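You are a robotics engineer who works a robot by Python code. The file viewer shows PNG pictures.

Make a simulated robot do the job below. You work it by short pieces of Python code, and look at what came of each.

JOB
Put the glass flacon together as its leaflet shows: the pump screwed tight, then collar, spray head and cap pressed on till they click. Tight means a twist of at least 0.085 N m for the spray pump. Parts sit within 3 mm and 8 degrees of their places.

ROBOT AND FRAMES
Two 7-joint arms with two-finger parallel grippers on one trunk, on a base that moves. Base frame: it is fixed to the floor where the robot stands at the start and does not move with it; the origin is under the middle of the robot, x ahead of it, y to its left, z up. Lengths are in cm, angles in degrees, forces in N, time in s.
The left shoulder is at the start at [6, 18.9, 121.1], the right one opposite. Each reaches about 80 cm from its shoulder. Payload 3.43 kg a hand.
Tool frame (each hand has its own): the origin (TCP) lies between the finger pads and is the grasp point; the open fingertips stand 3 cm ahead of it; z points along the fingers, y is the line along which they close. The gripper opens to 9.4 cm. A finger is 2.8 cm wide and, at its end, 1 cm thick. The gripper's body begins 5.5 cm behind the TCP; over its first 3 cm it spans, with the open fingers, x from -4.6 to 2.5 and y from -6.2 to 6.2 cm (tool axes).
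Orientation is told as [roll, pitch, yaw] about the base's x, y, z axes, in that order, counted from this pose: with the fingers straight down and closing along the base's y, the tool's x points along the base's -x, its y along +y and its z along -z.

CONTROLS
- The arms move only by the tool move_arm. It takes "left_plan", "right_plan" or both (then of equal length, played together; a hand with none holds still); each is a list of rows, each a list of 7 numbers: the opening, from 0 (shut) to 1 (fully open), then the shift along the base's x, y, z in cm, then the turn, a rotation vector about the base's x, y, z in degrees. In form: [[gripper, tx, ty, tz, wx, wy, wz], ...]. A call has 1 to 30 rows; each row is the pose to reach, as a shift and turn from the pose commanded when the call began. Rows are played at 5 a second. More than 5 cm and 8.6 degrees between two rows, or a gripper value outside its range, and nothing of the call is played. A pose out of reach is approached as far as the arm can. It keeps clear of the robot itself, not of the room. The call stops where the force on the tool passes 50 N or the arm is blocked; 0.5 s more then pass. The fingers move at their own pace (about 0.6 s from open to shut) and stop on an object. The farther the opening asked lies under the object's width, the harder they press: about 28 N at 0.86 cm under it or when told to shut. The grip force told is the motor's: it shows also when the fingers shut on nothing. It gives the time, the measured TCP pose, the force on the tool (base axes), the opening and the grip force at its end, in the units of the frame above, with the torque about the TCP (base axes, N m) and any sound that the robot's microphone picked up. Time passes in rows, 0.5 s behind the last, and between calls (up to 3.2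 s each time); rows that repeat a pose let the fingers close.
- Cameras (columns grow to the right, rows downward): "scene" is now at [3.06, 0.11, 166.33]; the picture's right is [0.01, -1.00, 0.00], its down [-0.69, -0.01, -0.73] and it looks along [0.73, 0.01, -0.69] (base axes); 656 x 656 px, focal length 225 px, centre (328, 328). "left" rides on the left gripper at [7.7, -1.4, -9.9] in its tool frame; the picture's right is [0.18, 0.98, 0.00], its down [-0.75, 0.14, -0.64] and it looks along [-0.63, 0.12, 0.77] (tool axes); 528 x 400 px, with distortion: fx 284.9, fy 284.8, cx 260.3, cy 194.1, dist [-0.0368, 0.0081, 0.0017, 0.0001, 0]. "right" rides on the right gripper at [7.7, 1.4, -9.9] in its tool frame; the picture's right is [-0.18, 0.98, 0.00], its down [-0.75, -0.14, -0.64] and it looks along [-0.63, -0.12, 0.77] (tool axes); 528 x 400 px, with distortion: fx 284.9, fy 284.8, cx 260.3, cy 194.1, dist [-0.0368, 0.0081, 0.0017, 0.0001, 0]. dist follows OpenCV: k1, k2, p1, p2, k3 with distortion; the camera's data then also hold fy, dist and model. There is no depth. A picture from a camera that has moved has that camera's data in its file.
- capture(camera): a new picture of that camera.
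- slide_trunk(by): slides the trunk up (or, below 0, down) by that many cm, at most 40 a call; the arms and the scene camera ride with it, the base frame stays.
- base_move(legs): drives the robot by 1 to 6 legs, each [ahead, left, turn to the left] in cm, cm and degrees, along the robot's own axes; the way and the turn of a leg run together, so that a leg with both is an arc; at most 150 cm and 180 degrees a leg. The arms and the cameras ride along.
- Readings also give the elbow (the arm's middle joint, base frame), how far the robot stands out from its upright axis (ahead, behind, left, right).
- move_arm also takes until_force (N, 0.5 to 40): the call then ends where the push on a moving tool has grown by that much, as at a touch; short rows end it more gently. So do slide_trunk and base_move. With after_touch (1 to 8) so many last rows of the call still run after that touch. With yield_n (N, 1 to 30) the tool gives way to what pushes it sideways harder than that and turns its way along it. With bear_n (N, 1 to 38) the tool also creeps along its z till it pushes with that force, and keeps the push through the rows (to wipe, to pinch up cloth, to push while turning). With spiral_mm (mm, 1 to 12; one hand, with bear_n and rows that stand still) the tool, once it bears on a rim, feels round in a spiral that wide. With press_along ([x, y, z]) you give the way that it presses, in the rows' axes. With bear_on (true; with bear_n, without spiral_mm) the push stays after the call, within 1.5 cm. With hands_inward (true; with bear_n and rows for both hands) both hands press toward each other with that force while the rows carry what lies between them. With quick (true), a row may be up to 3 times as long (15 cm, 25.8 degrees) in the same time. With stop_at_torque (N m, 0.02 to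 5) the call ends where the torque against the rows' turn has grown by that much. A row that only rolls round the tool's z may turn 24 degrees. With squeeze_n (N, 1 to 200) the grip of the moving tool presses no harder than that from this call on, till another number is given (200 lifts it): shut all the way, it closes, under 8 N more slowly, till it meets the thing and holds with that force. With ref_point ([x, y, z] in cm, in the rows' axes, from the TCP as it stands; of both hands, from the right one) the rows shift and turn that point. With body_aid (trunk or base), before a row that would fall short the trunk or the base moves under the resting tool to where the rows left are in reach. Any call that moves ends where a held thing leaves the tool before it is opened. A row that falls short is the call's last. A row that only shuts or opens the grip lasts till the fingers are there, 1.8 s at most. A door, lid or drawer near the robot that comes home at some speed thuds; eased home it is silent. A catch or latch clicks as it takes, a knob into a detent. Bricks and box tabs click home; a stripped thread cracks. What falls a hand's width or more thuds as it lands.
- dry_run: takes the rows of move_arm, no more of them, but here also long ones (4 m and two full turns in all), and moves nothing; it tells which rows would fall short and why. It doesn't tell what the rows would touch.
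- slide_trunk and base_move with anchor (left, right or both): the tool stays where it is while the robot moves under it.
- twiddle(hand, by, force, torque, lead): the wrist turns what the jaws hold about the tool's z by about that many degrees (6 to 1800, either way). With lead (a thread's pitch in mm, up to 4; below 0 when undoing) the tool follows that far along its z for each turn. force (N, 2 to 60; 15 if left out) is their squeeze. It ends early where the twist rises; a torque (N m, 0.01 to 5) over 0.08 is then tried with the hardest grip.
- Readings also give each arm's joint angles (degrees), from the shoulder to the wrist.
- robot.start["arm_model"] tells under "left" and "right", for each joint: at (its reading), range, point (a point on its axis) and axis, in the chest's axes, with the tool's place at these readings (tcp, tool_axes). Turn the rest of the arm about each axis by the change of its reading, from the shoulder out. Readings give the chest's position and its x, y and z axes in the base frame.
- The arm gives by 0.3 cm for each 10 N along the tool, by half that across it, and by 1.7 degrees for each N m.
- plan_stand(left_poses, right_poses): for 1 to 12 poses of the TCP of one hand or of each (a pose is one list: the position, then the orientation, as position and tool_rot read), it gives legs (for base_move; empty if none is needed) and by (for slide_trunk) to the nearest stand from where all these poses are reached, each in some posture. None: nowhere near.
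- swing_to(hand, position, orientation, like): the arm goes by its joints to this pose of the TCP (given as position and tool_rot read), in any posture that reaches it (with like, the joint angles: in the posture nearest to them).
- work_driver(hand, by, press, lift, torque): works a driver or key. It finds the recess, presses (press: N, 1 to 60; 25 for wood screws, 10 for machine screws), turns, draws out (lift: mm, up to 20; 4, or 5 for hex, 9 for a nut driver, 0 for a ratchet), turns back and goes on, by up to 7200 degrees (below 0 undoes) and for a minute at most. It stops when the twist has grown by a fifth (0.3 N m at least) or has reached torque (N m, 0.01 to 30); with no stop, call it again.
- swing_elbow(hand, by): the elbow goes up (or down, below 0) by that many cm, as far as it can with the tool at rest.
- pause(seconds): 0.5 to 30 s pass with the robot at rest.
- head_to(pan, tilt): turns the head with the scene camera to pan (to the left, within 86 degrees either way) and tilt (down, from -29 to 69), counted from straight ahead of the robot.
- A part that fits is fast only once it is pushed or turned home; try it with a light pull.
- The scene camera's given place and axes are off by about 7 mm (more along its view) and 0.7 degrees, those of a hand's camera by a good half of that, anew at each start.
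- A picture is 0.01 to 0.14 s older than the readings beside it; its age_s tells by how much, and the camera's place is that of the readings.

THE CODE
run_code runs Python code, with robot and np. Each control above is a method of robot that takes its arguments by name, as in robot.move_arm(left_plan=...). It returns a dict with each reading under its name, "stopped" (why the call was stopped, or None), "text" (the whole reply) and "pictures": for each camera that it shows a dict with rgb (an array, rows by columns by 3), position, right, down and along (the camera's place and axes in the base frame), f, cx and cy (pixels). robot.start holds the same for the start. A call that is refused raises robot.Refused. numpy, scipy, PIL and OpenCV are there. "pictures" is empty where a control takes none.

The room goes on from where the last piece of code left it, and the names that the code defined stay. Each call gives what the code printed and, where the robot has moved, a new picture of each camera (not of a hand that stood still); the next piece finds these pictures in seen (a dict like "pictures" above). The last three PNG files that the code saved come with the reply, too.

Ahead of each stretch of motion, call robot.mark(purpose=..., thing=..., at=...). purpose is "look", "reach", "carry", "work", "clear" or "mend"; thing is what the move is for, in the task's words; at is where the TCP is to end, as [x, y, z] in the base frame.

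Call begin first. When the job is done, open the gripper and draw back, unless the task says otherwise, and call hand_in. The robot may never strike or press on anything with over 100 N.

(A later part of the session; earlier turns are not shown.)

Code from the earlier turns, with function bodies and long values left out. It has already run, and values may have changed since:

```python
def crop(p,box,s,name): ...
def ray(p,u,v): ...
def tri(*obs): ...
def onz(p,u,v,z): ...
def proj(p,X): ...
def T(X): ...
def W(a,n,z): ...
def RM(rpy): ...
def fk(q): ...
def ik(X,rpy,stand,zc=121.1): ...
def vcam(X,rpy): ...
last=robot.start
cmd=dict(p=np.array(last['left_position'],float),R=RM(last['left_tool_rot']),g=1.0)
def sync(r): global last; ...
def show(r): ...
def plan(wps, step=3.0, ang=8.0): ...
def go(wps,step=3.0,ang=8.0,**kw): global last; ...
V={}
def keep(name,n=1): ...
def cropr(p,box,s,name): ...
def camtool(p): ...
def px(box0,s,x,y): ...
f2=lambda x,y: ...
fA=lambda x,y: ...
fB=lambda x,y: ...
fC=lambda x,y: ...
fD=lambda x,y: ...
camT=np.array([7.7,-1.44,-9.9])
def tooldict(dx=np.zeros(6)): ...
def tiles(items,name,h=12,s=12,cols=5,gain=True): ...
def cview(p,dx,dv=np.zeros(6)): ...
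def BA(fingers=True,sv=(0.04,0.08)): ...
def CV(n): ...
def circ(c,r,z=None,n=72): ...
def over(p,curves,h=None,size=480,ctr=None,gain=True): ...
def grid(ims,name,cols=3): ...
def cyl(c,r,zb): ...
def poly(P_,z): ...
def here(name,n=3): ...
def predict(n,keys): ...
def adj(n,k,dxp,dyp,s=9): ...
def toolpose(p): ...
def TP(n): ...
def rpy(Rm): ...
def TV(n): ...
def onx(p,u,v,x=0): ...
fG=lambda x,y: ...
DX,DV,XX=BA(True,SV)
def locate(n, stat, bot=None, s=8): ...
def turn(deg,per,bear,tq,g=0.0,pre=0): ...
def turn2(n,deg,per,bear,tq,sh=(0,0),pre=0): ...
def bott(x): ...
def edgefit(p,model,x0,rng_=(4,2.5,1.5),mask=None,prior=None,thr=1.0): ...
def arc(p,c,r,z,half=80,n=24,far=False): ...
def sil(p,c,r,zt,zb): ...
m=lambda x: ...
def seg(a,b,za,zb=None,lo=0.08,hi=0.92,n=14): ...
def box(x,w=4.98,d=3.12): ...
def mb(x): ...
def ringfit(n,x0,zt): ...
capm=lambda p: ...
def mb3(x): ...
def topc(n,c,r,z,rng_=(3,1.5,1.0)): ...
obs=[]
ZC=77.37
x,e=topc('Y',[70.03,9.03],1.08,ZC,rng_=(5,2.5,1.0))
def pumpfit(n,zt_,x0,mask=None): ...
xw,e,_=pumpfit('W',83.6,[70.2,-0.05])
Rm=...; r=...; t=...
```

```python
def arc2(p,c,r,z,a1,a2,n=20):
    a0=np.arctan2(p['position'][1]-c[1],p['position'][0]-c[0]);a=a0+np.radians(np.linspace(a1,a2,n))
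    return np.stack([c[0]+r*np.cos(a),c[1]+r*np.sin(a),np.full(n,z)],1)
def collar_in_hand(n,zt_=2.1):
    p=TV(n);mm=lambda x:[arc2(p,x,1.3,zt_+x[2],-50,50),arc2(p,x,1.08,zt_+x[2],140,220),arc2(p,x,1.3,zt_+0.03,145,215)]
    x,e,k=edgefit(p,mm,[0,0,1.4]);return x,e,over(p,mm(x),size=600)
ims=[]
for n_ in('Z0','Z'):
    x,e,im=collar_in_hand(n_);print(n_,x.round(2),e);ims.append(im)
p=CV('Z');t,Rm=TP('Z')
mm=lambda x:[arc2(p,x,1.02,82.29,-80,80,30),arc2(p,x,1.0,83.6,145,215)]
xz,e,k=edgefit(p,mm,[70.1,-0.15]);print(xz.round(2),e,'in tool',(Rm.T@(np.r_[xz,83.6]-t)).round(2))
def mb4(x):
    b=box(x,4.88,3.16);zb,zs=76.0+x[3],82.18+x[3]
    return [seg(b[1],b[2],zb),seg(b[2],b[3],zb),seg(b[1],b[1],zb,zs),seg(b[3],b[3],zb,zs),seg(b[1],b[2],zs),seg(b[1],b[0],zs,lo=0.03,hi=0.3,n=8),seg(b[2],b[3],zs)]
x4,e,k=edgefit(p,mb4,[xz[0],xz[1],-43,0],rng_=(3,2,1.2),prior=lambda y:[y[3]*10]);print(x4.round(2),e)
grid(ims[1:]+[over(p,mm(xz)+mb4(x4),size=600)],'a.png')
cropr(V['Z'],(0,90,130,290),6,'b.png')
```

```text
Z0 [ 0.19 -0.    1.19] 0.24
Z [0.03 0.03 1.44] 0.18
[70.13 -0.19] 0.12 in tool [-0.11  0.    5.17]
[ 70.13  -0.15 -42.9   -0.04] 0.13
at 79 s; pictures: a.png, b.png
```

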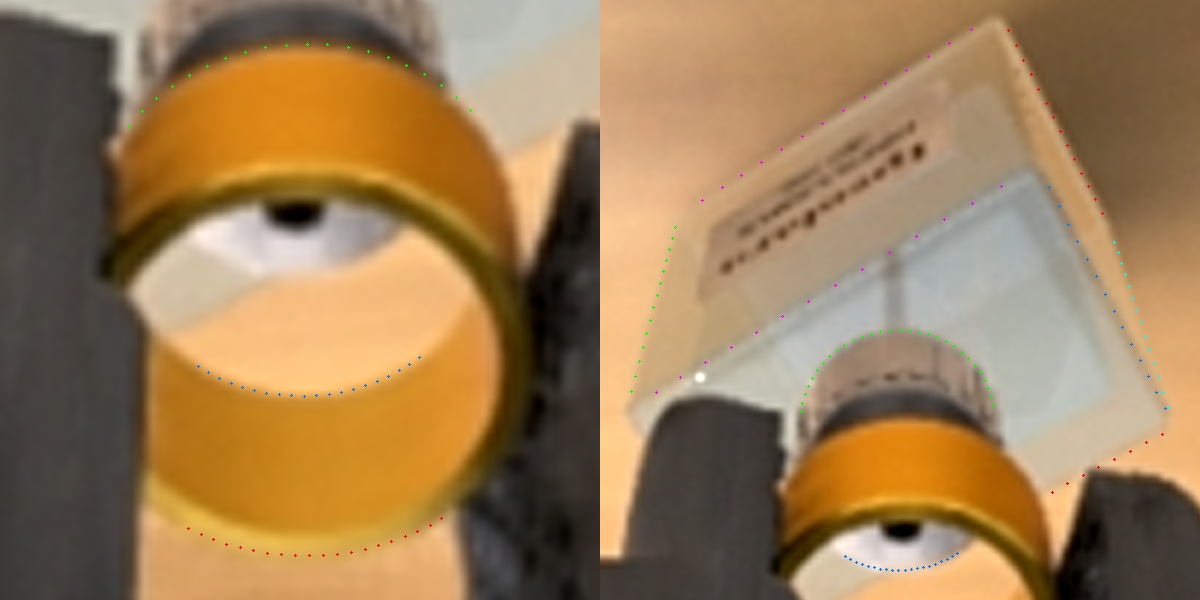

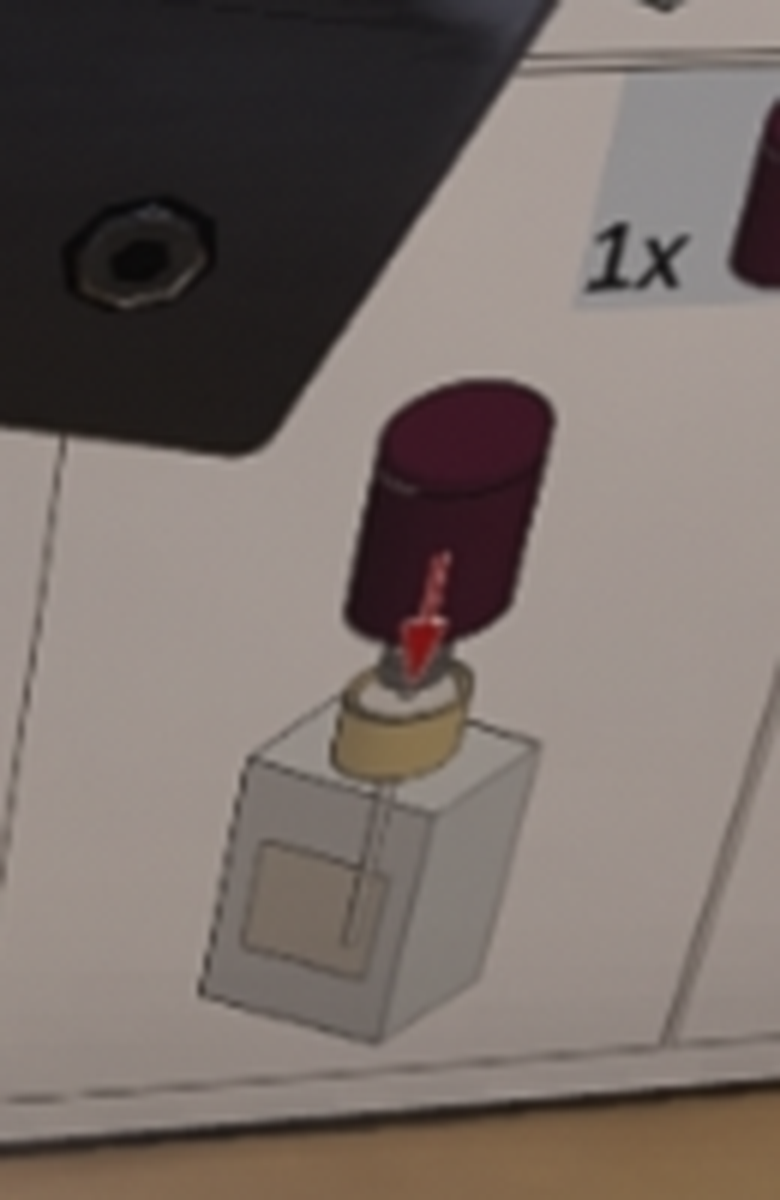

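```python
cmd['p'],cmd['R']=TP('Z')
r=go([((70.16,-0.20,87.4),(0,0,5),0)],step=0.5)
p=keep('Z2',3);t,Rm=TP('Z2');print(t,rpy(Rm));p=CV('Z2')
mm=lambda x:[arc2(p,x,1.02,82.27,-55,55,30)]
xz,e,k=edgefit(p,mm,[70.13,-0.17]);print(xz.round(2),e,'in tool',(Rm.T@(np.r_[xz,83.6]-t)).round(2))
x4,e,k=edgefit(p,mb4,[xz[0],xz[1],-43,0],rng_=(3,2,1.2),prior=lambda y:[y[3]*10]);print(x4.round(2),e,(Rm.T@(np.r_[x4[:2],83.6+x4[3]]-t)).round(2))
grid([over(p,mm(xz)+mb4(x4),size=900)],'a.png')
```

```text
{'stopped': None, 'time': 80.3, 'left_position': [70.2, -0.13, 87.33], 'left_tool_rot': [-0.1, 0.1, 5.1], 'left_contact_force': [0.3, 0.3, -0.3], 'left_torque': [-0.01, -0.01, -0.03], 'left_gripper_width': 2.43, 'left_grip_force': 28.3, 'left_joint angles': [36.7, 60.9, -5.8, 121.4, 2.1, 3.5, -13.8]}
  > left joints allow a turn about the tool's z of: [170.0, -190.0]
[70.18541835 -0.19129135 87.3436672 ] [-0.1   0.08  5.08]
[70.15 -0.18] 0.12 in tool [0.03 0.02 3.74]
[ 70.15  -0.14 -43.01  -0.08] 0.14 [0.03 0.06 3.83]
at 80 s; pictures: scene, left, a.png
```

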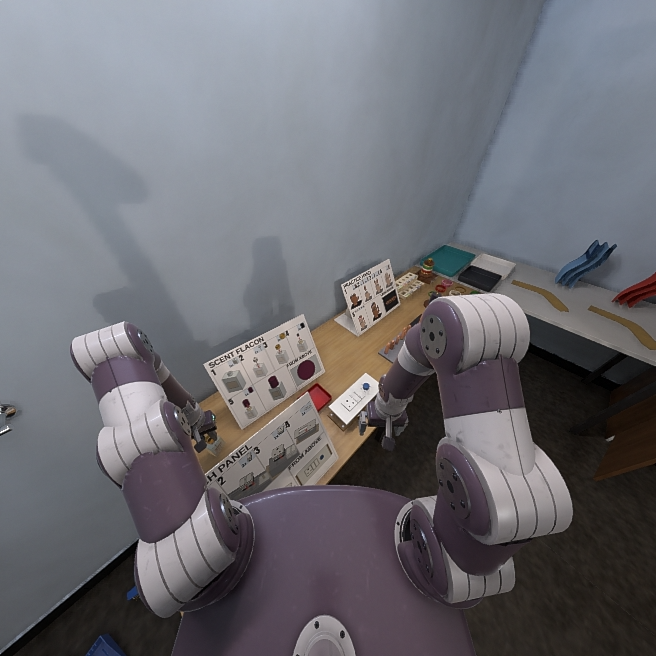

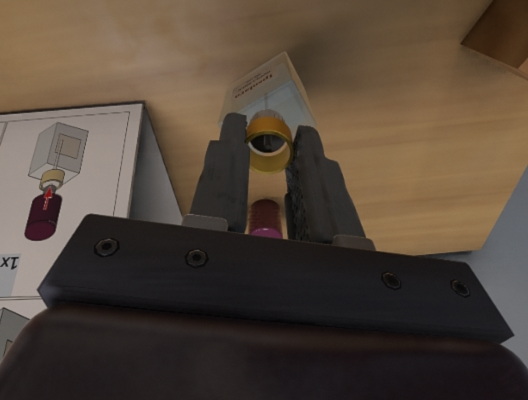

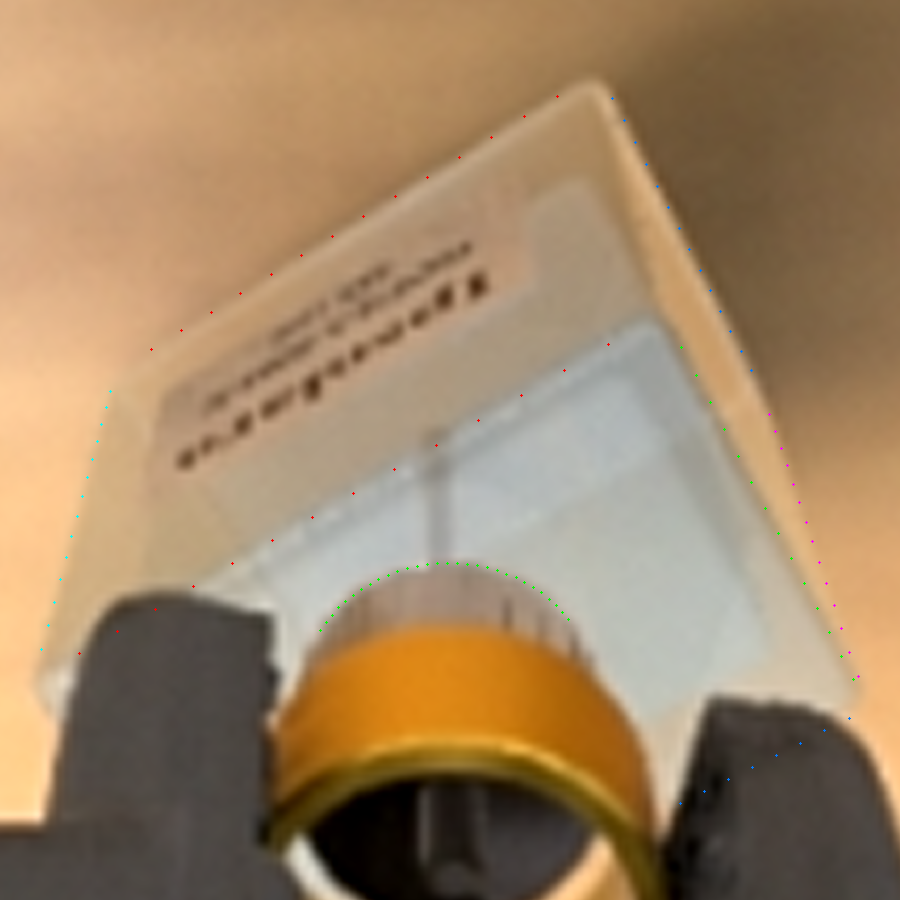

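```python
cmd['p'],cmd['R']=TP('Z2');t=cmd['p'].copy()
robot.mark(purpose='work',thing='collar',at=[70.18,-0.19,85.7])
r=go([((t[0],t[1]+0.01,84.95),None,0,0.15)],until_force=20)
p=keep('Z3',3);t,Rm=TP('Z3');print(t,rpy(Rm))
grid([over(TV(n),cyl([0.03,0.03,2.1],1.3,3.54),size=700,h=45) for n in('Z2','Z3')],'a.png')
```

```text
{'stopped': None, 'time': 83.8, 'left_position': [70.21, 0.04, 85.62], 'left_tool_rot': [-0.1, -0.2, 5.1], 'left_contact_force': [1.2, 0.1, 15.7], 'left_torque': [0.03, -0.03, 0.02], 'left_gripper_width': 2.43, 'left_grip_force': 28.2, 'left_joint angles': [36.9, 63.9, -4.8, 118.8, 4.1, 1.8, -15.8]}
  > left joints allow a turn about the tool's z of: [180.0, -200.0]
  > heard: snap
[70.2445408  -0.02487216 85.56238802] [-0.06 -0.19  5.01]
at 84 s; pictures: scene, left, a.png
```

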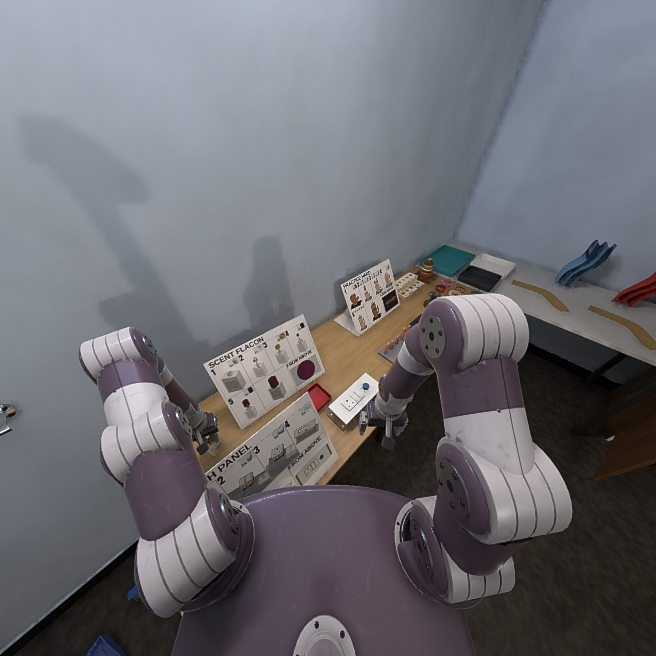

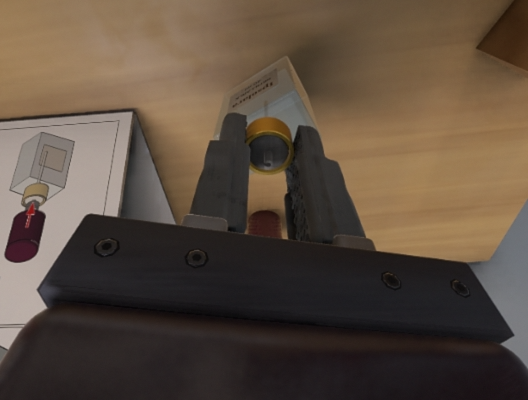

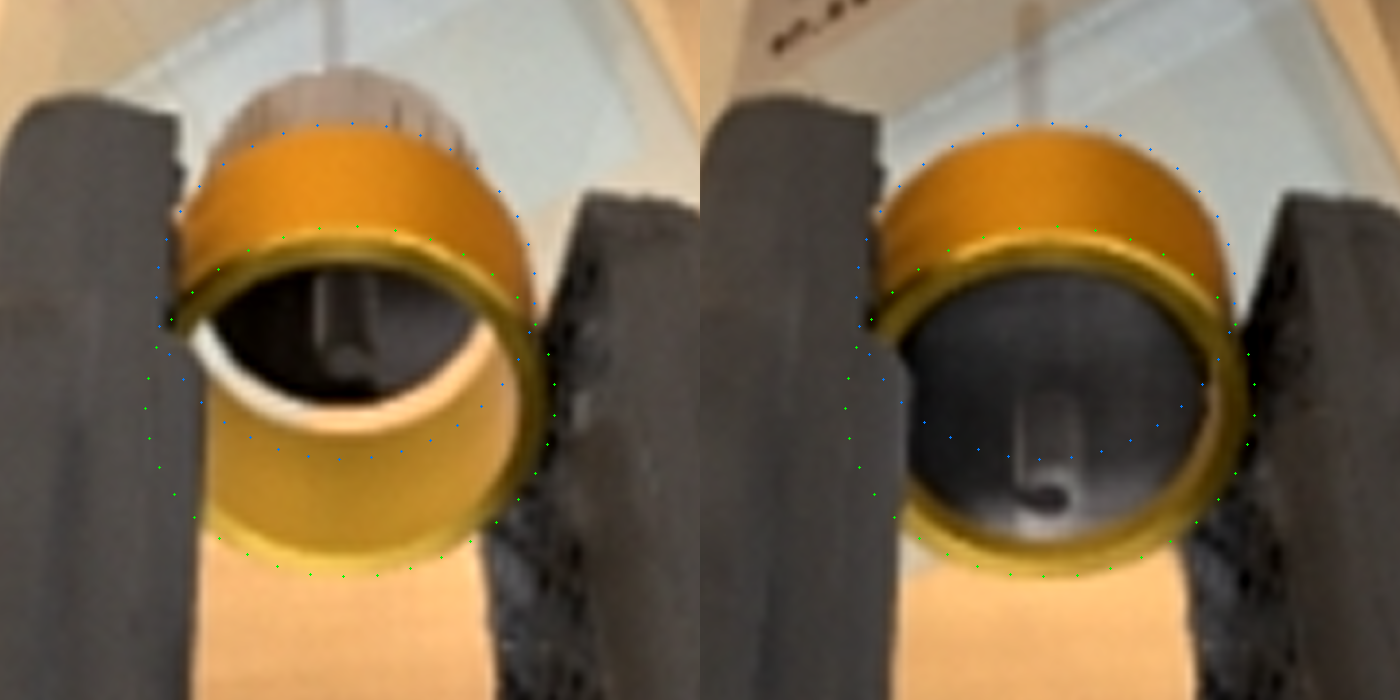

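```python
robot.mark(purpose='work',thing='collar',at=[70.2,-0.1,85.65])
r=robot.move_arm(left_plan=[[0,0,0,0.4,0,0,0],[0,0,0,0.8,0,0,0],[0,0,0,1.15,0,0,0]]);sync(r);show(r)
p=keep('Z4',2)
r=robot.move_arm(left_plan=[[0,0,0,-0.2*(i+1),0,0,0] for i in range(4)],until_force=3);sync(r);show(r)
p=keep('Z5',2)
grid([over(TV(n),cyl([0.03,0.03,2.1],1.3,3.54),size=500,h=70,ctr=(268,120)) for n in('Z3','Z4','Z5')],'a.png')
print('fin O',T(onz(CV('O'),435,170,76.3)),'fin N',T(onz(CV('N'),124,197,76.3)),'fin H',T(onz(CV('H'),479,164,76.3)),'fin I',T(onz(CV('I'),514,196,76.3)))
print([T(onz(CV('O'),527,243,z)) for z in (80,82,84,86)])
obs=[]
for n_ in ['B','C','D','E','H','I','K','L','N']:
    q=CV(n_);x,e,k=edgefit(q,lambda x:sil(q,x[:2],x[2],77.25,77.25-x[3]),[60.35,5.48,0.66,1.25]);print(n_,x.round(2),e);obs.append((q,*proj(q,[x[0],x[1],77.25])[0]))
print(tri(*obs))
```

```text
{'stopped': None, 'time': 84.6, 'left_position': [70.22, -0.11, 86.2], 'left_tool_rot': [-0.3, 0.1, 5.0], 'left_contact_force': [0.1, -0.8, -1.3], 'left_torque': [0.01, 0.02, 0.02], 'left_gripper_width': 2.43, 'left_grip_force': 27.4, 'left_joint angles': [36.9, 62.5, -4.7, 119.8, 3.6, 2.5, -15.4]}
  > left joints allow a turn about the tool's z of: [170.0, -190.0]
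{'stopped': "stopped in row 4 (left hand): the force on the tool changed by as much as was asked; the commanded pose now lies on the row's line, as far along as the tool got", 'time': 86.0, 'left_position': [70.22, -0.05, 85.59], 'left_tool_rot': [-0.3, 0.1, 5.0], 'left_contact_force': [-0.3, -0.7, 0.4], 'left_torque': [0.0, 0.0, -0.01], 'left_gripper_width': 2.43, 'left_grip_force': 28.0, 'left_joint angles': [36.9, 63.6, -4.5, 118.7, 3.4, 2.3, -15.2]}
  > left joints allow a turn about the tool's z of: [170.0, -190.0]
  > stopped in row 4 (left hand): the force on the tool changed by as much as was asked; the commanded pose now lies on the row's line, as far along as the tool got
fin O [19.3 20.7 76.3] fin N [19.2 20.6 76.3] fin H [19.  46.  76.3] fin I [19.  45.9 76.3]
[array([10.7, 16.9, 80. ]), array([13.9, 18.8, 82. ]), array([17. , 20.8, 84. ]), array([20.2, 22.8, 86. ])]
B [60.38  5.47  0.66  1.27] 0.09
C [60.37  5.47  0.66  1.29] 0.01
D [60.37  5.52  0.66  1.28] 0.09
E [60.36  5.52  0.67  1.29] 0.02
H [60.36  5.48  0.65  1.29] 0.09
I [60.38  5.51  0.65  1.33] 0.08
K [60.36  5.48  0.66  1.3 ] 0.09
L [60.36  5.51  0.65  1.33] 0.01
N [60.4   5.5   0.66  1.27] 0.08
(array([60.35,  5.5 , 77.21]), [0.02, 0.03, 0.01, 0.02, 0.02, 0.01, 0.01, 0.02, 0.02])
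at 86 s; pictures: scene, a.png
```

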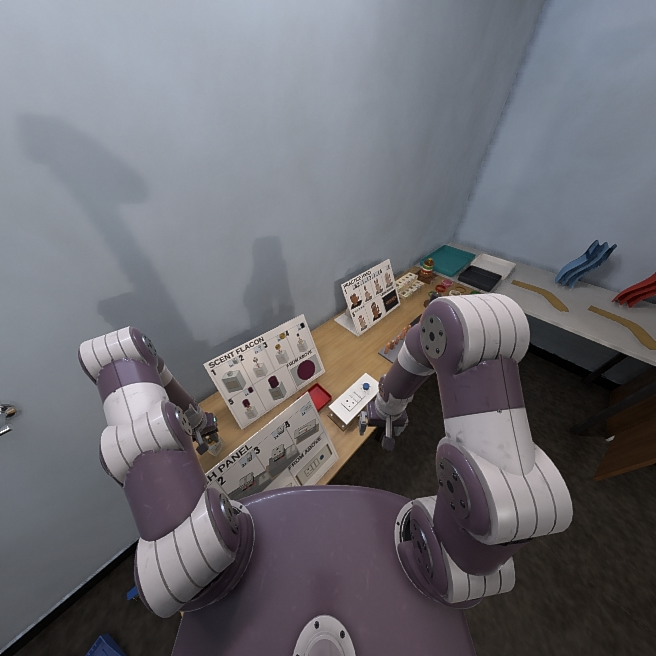

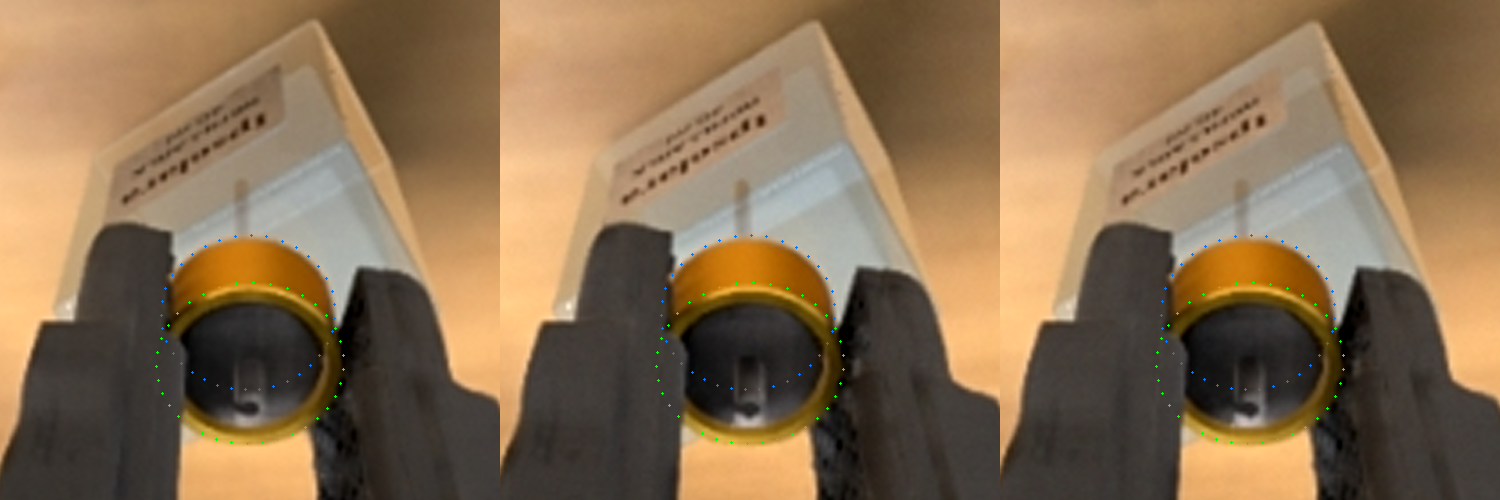

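```python
cmd['p'],cmd['R']=TP('Z5');t=cmd['p'].copy();cmd['g']=0
robot.mark(purpose='clear',thing='collar',at=[70.0,0.0,88.4])
r=go([(t,None,0.4),(t+[-0.1,0.05,2.8],None,0.4,1.4)])
p=keep('h0',3);print(TP('h0')[0])
robot.mark(purpose='reach',thing='spray head',at=[60.35,5.5,79.35])
r=go([((67.5,1.5,88.6),(0,0,-11),0.38),((63.5,3.7,87.0),(0,0,-27),0.35),((60.9,5.2,83.5),(0,0,-35),0.32),((60.35,5.5,81.4),(0,0,-35),0.32,1.2)],step=2.5,ang=8.2)
p=keep('h1',3);t,Rm=TP('h1');print(t,rpy(Rm))
ZH=77.25
def headfit(n):
    q=CV(n);mm=lambda x:sil(q,x[:2],x[2],ZH,ZH-x[3]);x,e,k=edgefit(q,mm,[60.35,5.48,0.66,1.3],rng_=(5,2.5,1.2));t,Rm=TP(n)
    print(n,x.round(2),e,'in tool',(Rm.T@(np.r_[x[:2],ZH]-t)).round(2));grid([over(q,mm(x),size=600)],'a.png');return x
xh=headfit('h1')
```

```text
{'stopped': None, 'time': 87.5, 'left_position': [70.19, -0.02, 88.39], 'left_tool_rot': [0.0, -0.1, 5.0], 'left_contact_force': [-0.3, -0.1, 0.0], 'left_torque': [0.0, -0.01, 0.0], 'left_gripper_width': 3.75, 'left_grip_force': 0.0, 'left_joint angles': [36.8, 58.6, -5.0, 122.0, 0.2, 4.3, -11.9]}
  > left joints allow a turn about the tool's z of: [160.0, -190.0]
[70.14818713  0.0025357  88.37527349]
{'stopped': None, 'time': 90.0, 'left_position': [60.27, 5.56, 81.5], 'left_tool_rot': [0.3, -0.1, -35.0], 'left_contact_force': [-0.3, -0.1, 0.3], 'left_torque': [-0.02, -0.01, 0.03], 'left_gripper_width': 3.02, 'left_grip_force': 0.0, 'left_joint angles': [53.9, 62.5, 11.8, 119.4, 0.2, -14.1, -69.2]}
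  > left joints allow a turn about the tool's z of: [100.0, -240.0]
[60.28632056  5.50676047 81.47921789] [  0.34  -0.07 -35.09]
h1 [60.63  5.31  0.6   1.92] 0.31 in tool [-0.39  0.01  4.23]
at 90 s; pictures: scene, left, a.png
```

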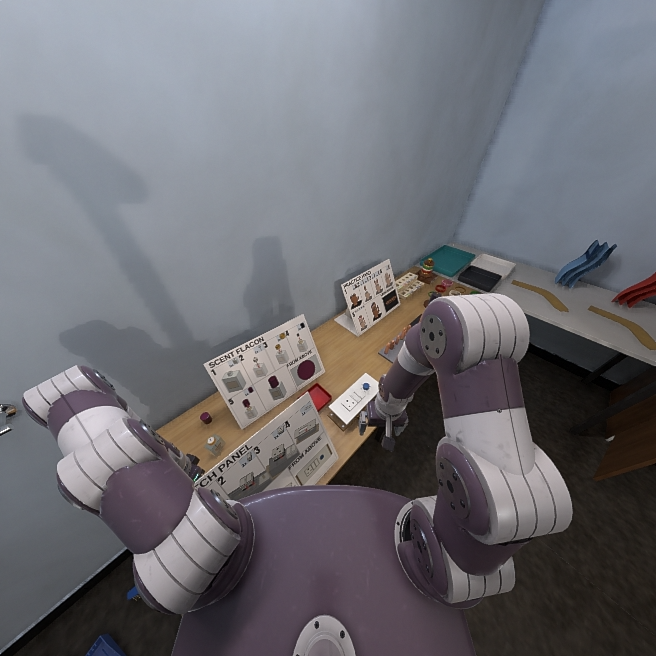

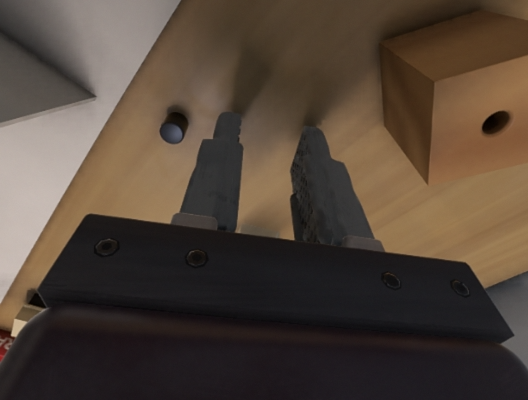

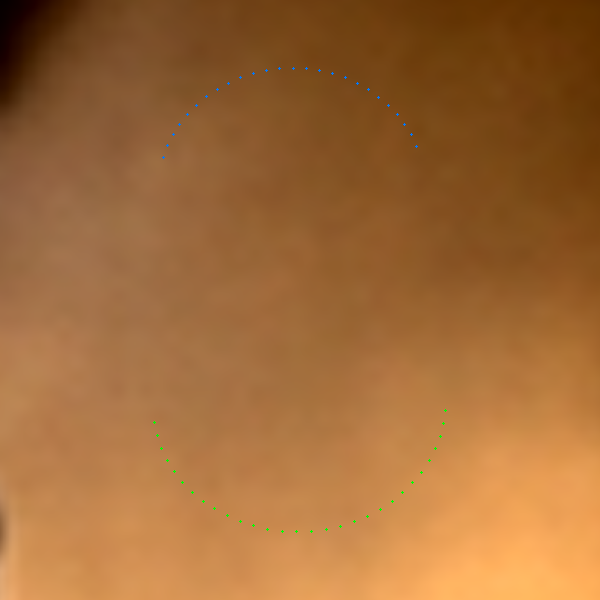

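```python
q=CV('h1')
print('head now',onz(q,171,133,ZH),T(onz(q,171,133,ZH)),'fin',T(onz(q,94,97,76.3)),'hole',onz(q,496,122,81.67),XX['hole'].round(2))
print({k:proj(q,XX[k])[0].round(0) for k in ('blk0','blk1','hole','head')})
crop(V['h1'],(130,85,220,165),10,'a.png')
for n_ in ['O','P','Q','R','S','T','V','W','X','Y','Z','Z5','h0']:
    print(n_,proj(CV(n_),XX['head'])[0].round(0),proj(CV(n_),onz(q,171,133,ZH))[0].round(0))
print(last['text'])
```

```text
head now [58.12  0.7  77.25] [23.3 19.2 77.2] fin [19.1 20.6 76.3] hole [61.19 14.51 81.67] [61.31 14.45 81.67]
{'blk0': array([384., 127.]), 'blk1': array([426., 186.]), 'hole': array([494., 125.]), 'head': array([266., 133.])}
O [326. 212.] [385. 186.]
P [ 353. -131.] [ 233. -183.]
Q [ 313. -146.] [ 185. -169.]
R [ 286. -153.] [ 158. -156.]
S [ 175. -128.] [ 82. -61.]
T [ 178. -121.] [ 89. -56.]
V [ 277. -148.] [ 155. -141.]
W [ 271. -124.] [ 170. -119.]
X [ 247. -137.] [  84. -359.]
Y [ 247. -164.] [  13. -528.]
Z [403. -42.] [ 348. -128.]
Z5 [429. -47.] [ 366. -153.]
h0 [404. -46.] [ 347. -135.]
time: 90.0
left_position: [60.27, 5.56, 81.5]
left_tool_rot: [0.3, -0.1, -35.0]
left_contact_force: [-0.3, -0.1, 0.3]
left_torque: [-0.02, -0.01, 0.03]
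left_gripper_width: 3.02
left_grip_force: 0.0
left_joint angles: [53.9, 62.5, 11.8, 119.4, 0.2, -14.1, -69.2]
left_elbow: [62.39, 6.9, 128.96]
right_position: [49.28, -51.2, 99.77]
right_tool_rot: [-0.1, 0.2, -20.0]
right_contact_force: [-0.5, 0.3, 0.6]
right_torque: [0.02, -0.01, 0.0]
right_gripper_width: 9.38
right_grip_force: 0.1
right_joint angles: [-6.7, 14.8, 24.4, 130.0, 0.0, 10.9, 6.7]
right_elbow: [40.72, -49.22, 146.24]
left joints allow a turn about the tool's z of: [100.0, -240.0]
trunk travel left (down, up): [-78.0, 21.0]
robot x, y, heading: [25.19, -25.64, -20.0]
stands out: [35.8, 25.8, 50.6, 26.0]
chest position: [25.62, -25.41, 120.78]
chest axes: [[0.9395, -0.3424, -0.001], [0.3424, 0.9395, -0.0011], [0.0014, 0.0007, 1.0]]
head pan, tilt: [0.6, 43.4]
at 90 s; pictures: a.png
```

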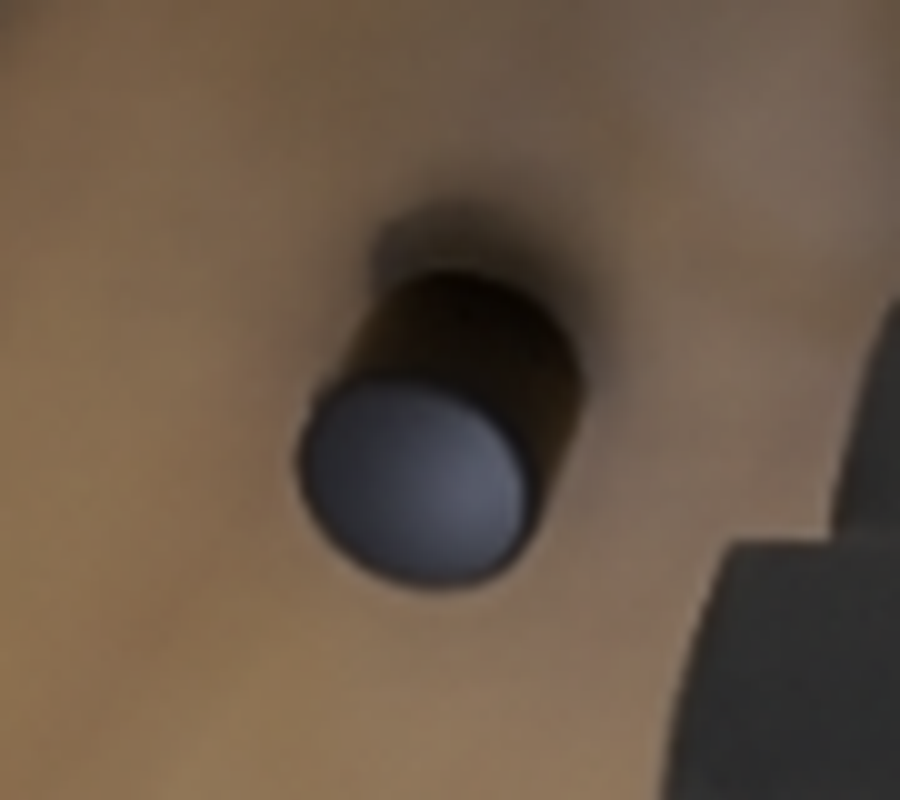

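```python
def headfit(n,x0):
    q=CV(n);mm=lambda x:sil(q,x[:2],x[2],ZH,ZH-x[3]);x,e,k=edgefit(q,mm,[x0[0],x0[1],0.66,1.3],rng_=(5,2.5,1.2),prior=lambda y:[(y[3]-1.3)*20,(y[2]-0.66)*20]);t,Rm=TP(n)
    print(n,x.round(2),e,'grip point in tool',(Rm.T@(np.r_[x[:2],ZH-0.4]-t)).round(2));grid([over(q,mm(x),size=600)],'a.png');return x
xh=headfit('h1',[58.12,0.7])
HR=(0,-11,-132);zd=RM(HR)[:,2];print(zd)
G=np.r_[xh[:2],ZH-0.4]-2.6*zd;print(G,T(G),'wrist',T(G-20.5*zd),'cam',T(G+RM(HR)@camT))
print('body corners',[T(G+RM(HR)@np.array([-4.6,s*7,z])).tolist() for s in(-1,1) for z in(-5.5,-13)])
cmd['p'],cmd['R']=TP('h1')
wp=[((60.3,4.0,82.0),(0,-5,-85),0.32),(G+[0,0,2.0],HR,0.32)]
rows,_=plan(wp,step=2.5,ang=8.3);print(len(rows),robot.dry_run(left_plan=rows)['text'])
rows,_=plan(wp+[(G,HR,0.3),(np.array([70.15,-0.1,84.7])-2.6*zd,HR,0.3)],step=4.5,ang=8.3);print(len(rows),robot.dry_run(left_plan=rows)['text'])
```

```text
h1 [58.13  0.72  0.67  1.31] 0.09 grip point in tool [-0.98 -5.18  4.6 ]
[-0.12767614 -0.14179872 -0.98162718]
[58.46227584  1.08864395 79.40223068] [23.8 18.9 79.4] wrist [27.4 17.3 99.5] cam [31.9 13.8 87.7]
body corners [[17.8, 14.0, 85.7], [19.1, 13.4, 93.0], [23.5, 26.7, 85.7], [24.8, 26.2, 93.0]]
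13 every row is in reach
18 left hand would fall short: row 18 (row 18: joint 5 at its end (1 is at the shoulder); short by 0.6 cm and 0.0 degrees; another posture of the arm reaches the last pose; with body_aid the robot looks for a place from which the rows are in reach)
at 90 s; pictures: scene, a.png
```

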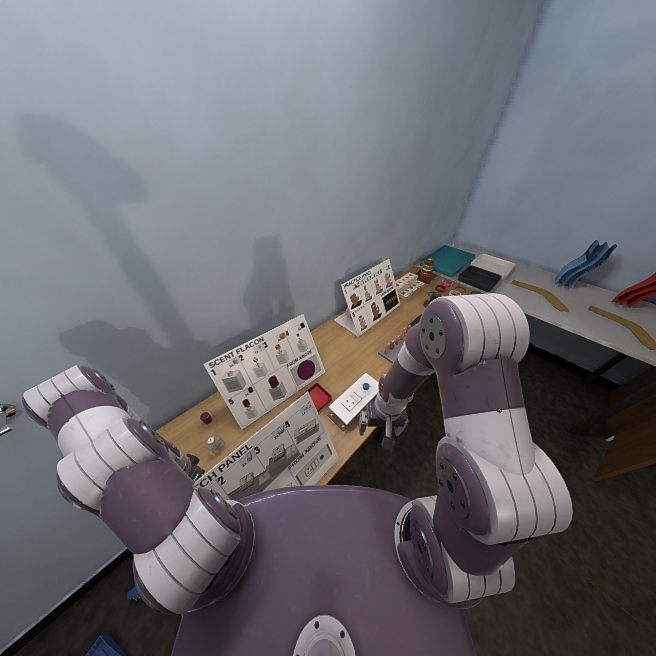

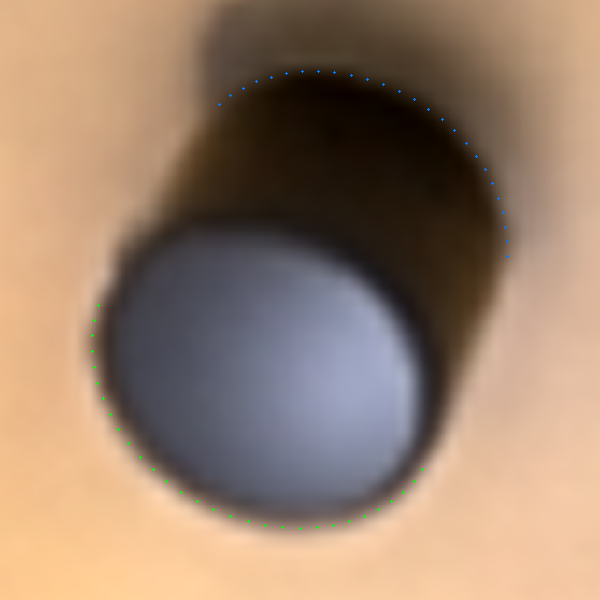

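```python
HR=(0,-11,-122);HP=(0,-11,-106);zd=RM(HR)[:,2];zp=RM(HP)[:,2]
G=np.r_[xh[:2],ZH-0.4]-2.6*zd;print(G,T(G),'wrist',T(G-20.5*zd))
wp=[((60.2,3.8,82.0),(0,-6,-82),0.32),(G+[0,0,2.1],HR,0.32)]
GB=np.array([70.15,-0.1,84.7])-2.6*zp
rows,_=plan(wp+[(G,HR,0.3),(G+[2,0,7],HR,0.3),(GB+[0,0,2],HP,0.3),(GB-[0,0,1],HP,0.3)],step=3,ang=8.3);d=robot.dry_run(left_plan=rows)['text'];print(len(rows),d)
if 'every row' in d:
    robot.mark(purpose='reach',thing='spray head',at=[float(v) for v in G])
    r=go(wp,step=2.5,ang=8.3)
    p=keep('h2',3);t,Rm=TP('h2');print(t,rpy(Rm));xh=headfit('h2',xh)
```

```text
[58.39321263  1.14068682 79.40223068] [23.8 18.9 79.4] wrist [27.  16.7 99.5]
20 every row is in reach
{'stopped': None, 'time': 92.6, 'left_position': [58.44, 1.29, 81.32], 'left_tool_rot': [-0.3, -11.1, -122.1], 'left_contact_force': [-0.3, 0.4, -0.8], 'left_torque': [0.02, 0.02, 0.03], 'left_gripper_width': 3.02, 'left_grip_force': 0.0, 'left_joint angles': [52.0, 62.5, 13.5, 118.2, -48.6, -6.3, -106.1]}
  > left joints allow a turn about the tool's z of: [180.0, -280.0]
[58.40111972  1.27322485 81.32158465] [  -0.18  -11.1  -122.11]
h2 [58.16  0.9   0.65  1.31] 0.1 grip point in tool [0.43 0.01 4.47]
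at 93 s; pictures: scene, left, a.png
```

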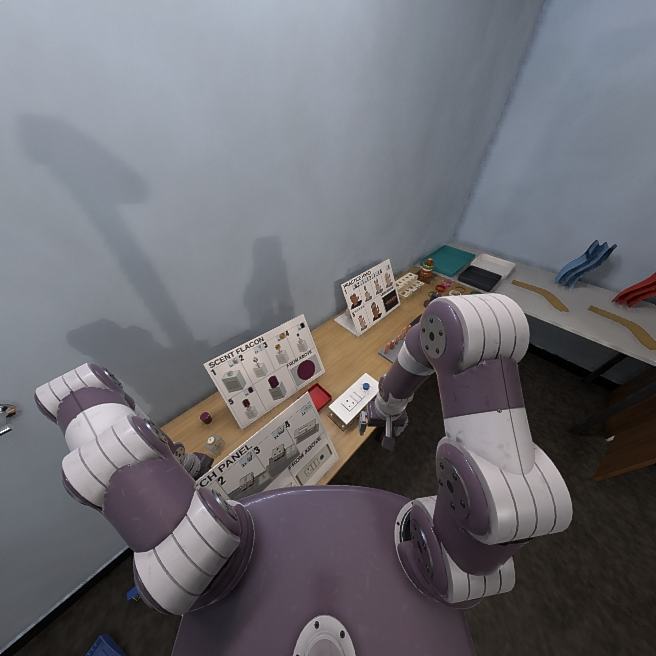

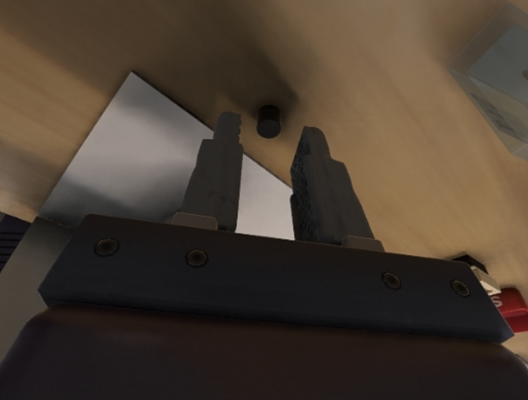

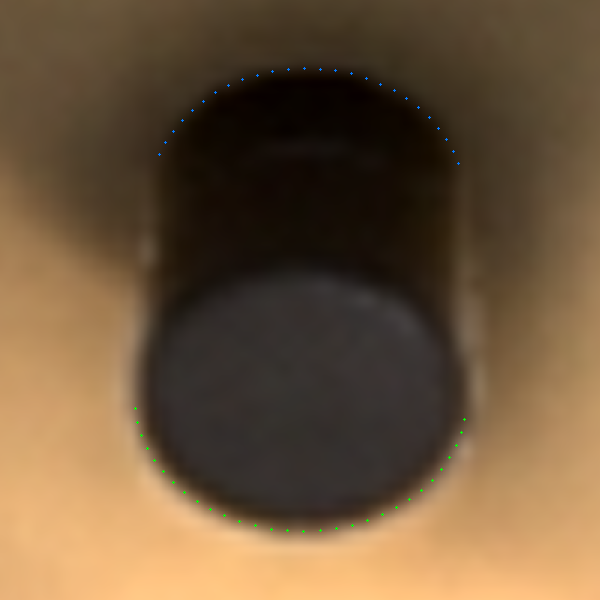

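```python
cmd['p'],cmd['R']=TP('h2')
G=np.r_[xh[:2],ZH-0.45]-2.6*zd
r=go([(G,HR,0.24)],step=0.5,until_force=5)
p=keep('h3',3);t,Rm=TP('h3');print(t,rpy(Rm));xh=headfit('h3',xh)
tiles(predict('h2',['foot'])+predict('h3',['foot']),'b.png',h=18,s=8,cols=2)
```

```text
{'stopped': None, 'time': 93.9, 'left_position': [58.54, 1.3, 79.26], 'left_tool_rot': [0.2, -11.2, -122.3], 'left_contact_force': [0.0, 0.2, -0.6], 'left_torque': [0.01, -0.01, -0.02], 'left_gripper_width': 2.45, 'left_grip_force': 0.1, 'left_joint angles': [52.1, 65.1, 15.7, 113.8, -47.3, -6.9, -107.6]}
  > left joints allow a turn about the tool's z of: [180.0, -290.0]
[58.55943897  1.26415081 79.31344498] [   0.22  -11.18 -122.23]
h3 [58.19  0.86  0.66  1.31] 0.11 grip point in tool [-0.05 -0.11  2.52]
at 94 s; pictures: scene, left, a.png, b.png
```

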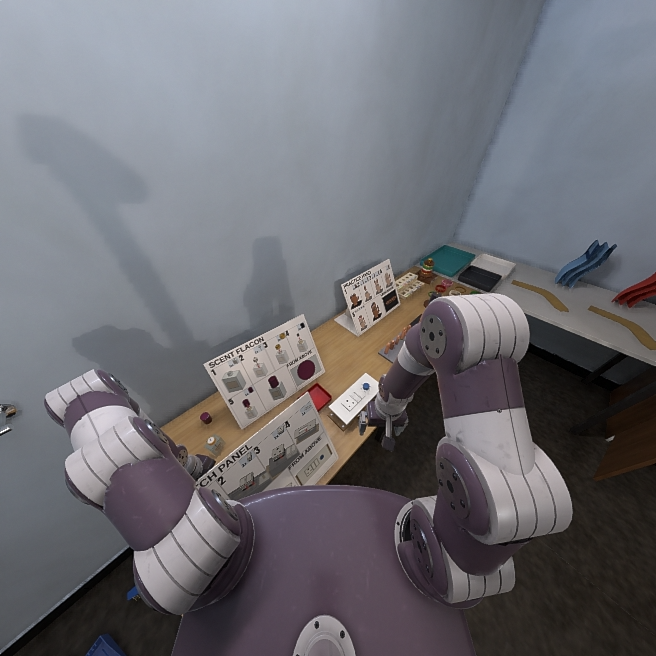

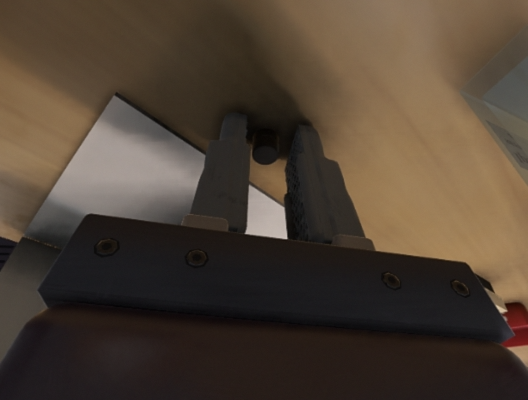

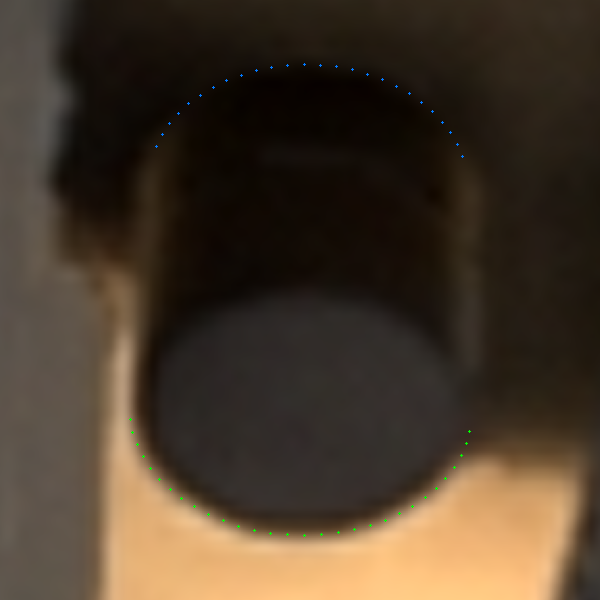

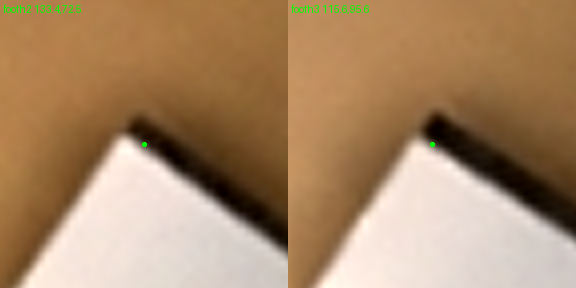

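```python
q=CV('h0');mm=lambda x:[arc2(q,x,1.3,82.15,-70,70),arc2(q,x,1.3,83.56,130,230)]
xs,e,k=edgefit(q,mm,[70.17,-0.03]);print('collar centre',xs.round(2),e)
ims=[over(q,mm(xs)+[circ([xs[0],xs[1],84.5],0.19,n=12)],size=700)]
cmd['p'],cmd['R']=TP('h3');G=cmd['p']+cmd['R']@np.array([-0.03,-0.1,0])+[0,0,0.05]
r=go([(G,HR,0.2),(G,None,0.18),(G,None,0.0)])
p=keep('h4',3);print(TP('h4')[0],rpy(TP('h4')[1]))
if 0.9<r['left_gripper_width']<1.5:
    GB=np.r_[xs,86.0]-2.6*zp
    robot.mark(purpose='carry',thing='spray head',at=[float(GB[0]),float(GB[1]),87.2])
    r=go([(G+[0.1,0,1.2],None,0),(G+[2.5,-0.1,5.2],(0,-11,-118),0),((66,0.6,88.5),(0,-11,-111),0),(GB+[-1.3,0,0.3],HP,0),(GB,HP,0,0.8)],step=2.4)
    p=keep('h5',3);t,Rm=TP('h5');print(t,rpy(Rm))
    ims.append(over(CV('h5'),cyl([xs[0],xs[1],83.56],1.3,82.15)+[circ([xs[0],xs[1],84.5],0.19,n=12)],size=700,h=45,ctr=(267,130)))
grid(ims,'a.png')
```

```text
collar centre [70.2  -0.03] 0.22
{'stopped': None, 'time': 95.3, 'left_position': [58.47, 1.2, 79.51], 'left_tool_rot': [0.1, -10.8, -121.6], 'left_contact_force': [-0.7, -0.4, -1.1], 'left_torque': [0.0, 0.01, 0.01], 'left_gripper_width': 1.21, 'left_grip_force': 28.7, 'left_joint angles': [52.3, 63.0, 19.1, 112.4, -44.2, -6.9, -110.3]}
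  > left joints allow a turn about the tool's z of: [180.0, -290.0]
[58.42242758  1.22060522 79.48716406] [   0.08  -10.76 -121.61]
{'stopped': None, 'time': 97.7, 'left_position': [70.45, 0.54, 88.74], 'left_tool_rot': [-0.1, -11.0, -105.8], 'left_contact_force': [0.3, -0.3, -0.1], 'left_torque': [0.05, 0.03, -0.01], 'left_gripper_width': 1.21, 'left_grip_force': 27.7, 'left_joint angles': [42.7, 64.9, -15.0, 120.8, -151.3, -18.1, 23.5]}
  > left joints allow a turn about the tool's z of: [200.0, -140.0]
[70.35244378  0.58588521 88.75360719] [  -0.02  -10.98 -105.83]
at 98 s; pictures: scene, left, a.png
```

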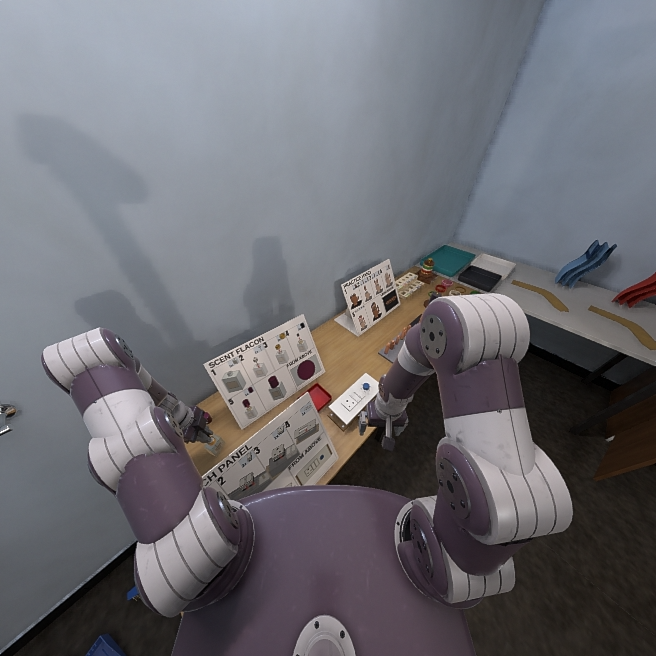

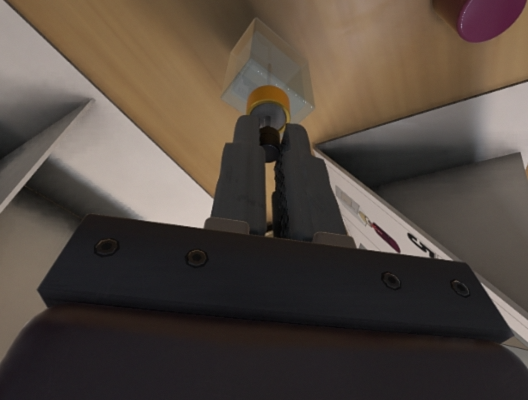

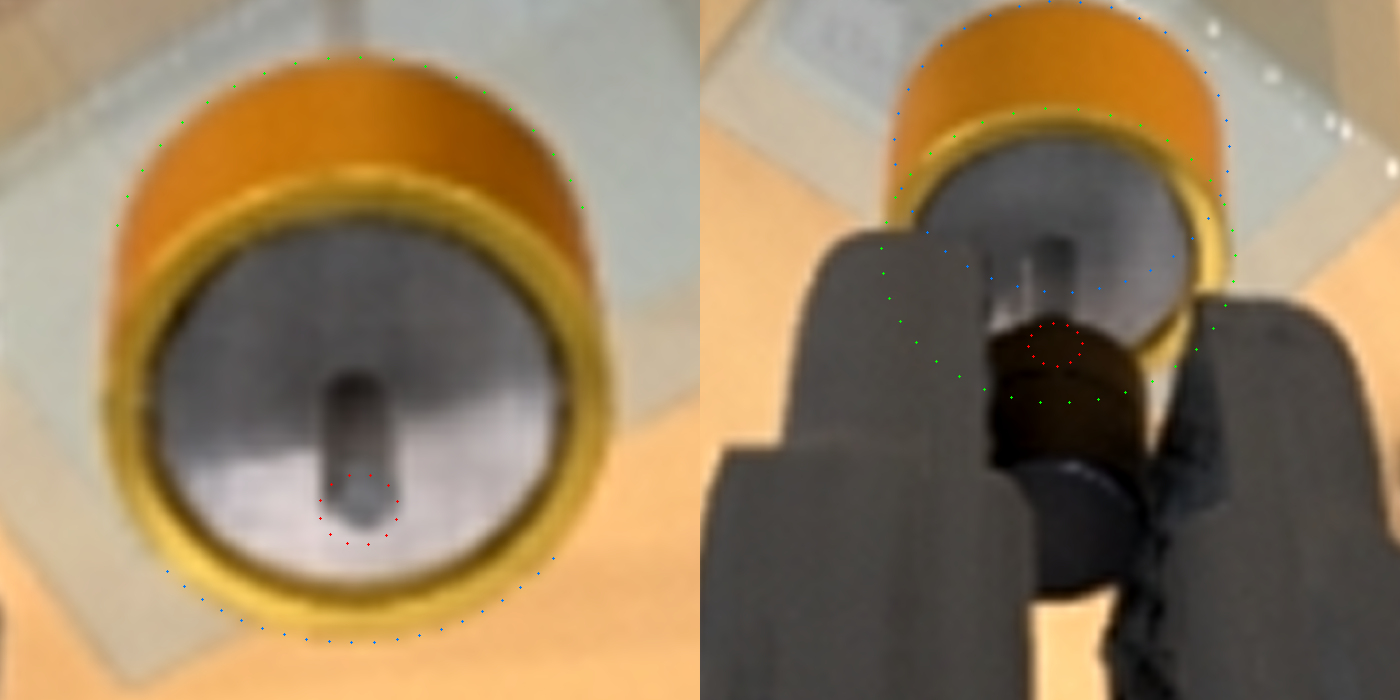

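```python
def inhand_head(n,dz=2.2):
    q=CV(n);t,Rm=TP(n);zt_=t[2]-dz;c0=(t+2.6*Rm[:,2])[:2]
    mm=lambda x:[arc2(q,x,0.655,zt_-x[2],-60,30,20),arc2(q,x,0.655,zt_,170,215,12),seg(arc2(q,x,0.655,0,-86,-86,1)[0],arc2(q,x,0.655,0,-86,-86,1)[0],zt_-1.2,zt_-0.6,n=8)]
    x,e,k=edgefit(q,mm,[c0[0],c0[1],1.3],rng_=(3,2,1.2));return x,e,mm(x)
def collarfit(n,x0):
    q=CV(n)
    def mm(x):
        l=arc2(q,x,1.3,0,85,85,1)[0];r_=arc2(q,x,1.3,0,-85,-85,1)[0]
        return [arc2(q,x,1.3,82.14,-75,75,30),seg(l,l,82.2,83.2,n=8),seg(r_,r_,82.2,83.2,n=8)]
    x,e,k=edgefit(q,mm,x0,rng_=(3,2,1.2));return x,e,mm(x)
x4_,e,c4=inhand_head('h4');print('h4',x4_.round(2),e)
x5,e,c5=inhand_head('h5');print('h5 head',x5.round(2),e)
xc,e,cc=collarfit('h5',xs);print('h5 collar',xc.round(2),e)
xc0,e,cc0=collarfit('h0',xs);print('h0 collar',xc0.round(2),e)
q=CV('h5')
def mb5(x):
    b=box(x,4.88,3.16);zb,zs=75.97+x[3],82.14+x[3]
    return [seg(b[1],b[2],zb),seg(b[1],b[0],zb),seg(b[2],b[2],zb,zs),seg(b[0],b[0],zb,zs),seg(b[1],b[2],zs),seg(b[1],b[0],zs),seg(b[2],b[3],zs,lo=0.04,hi=0.35,n=8),seg(b[0],b[3],zs,lo=0.05,hi=0.4,n=8)]
x,e,k=edgefit(q,mb5,[xc[0],xc[1],-43,0],rng_=(3,2,1.2),prior=lambda y:[y[3]*10]);print('bottle',x.round(2),e)
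grid([over(CV('h4'),c4,size=500,h=30,ctr=(268,142)),over(q,c5,size=500,h=30,ctr=(268,142)),over(q,cc+mb5(x),size=500)],'a.png')
```

```text
h4 [58.19  0.8   1.33] 0.19
h5 head [70.19  0.09  1.34] 0.1
h5 collar [70.16 -0.02] 0.2
h0 collar [70.21 -0.02] 0.19
bottle [ 70.13   0.1  -42.93  -0.01] 0.31
at 98 s; pictures: a.png
```

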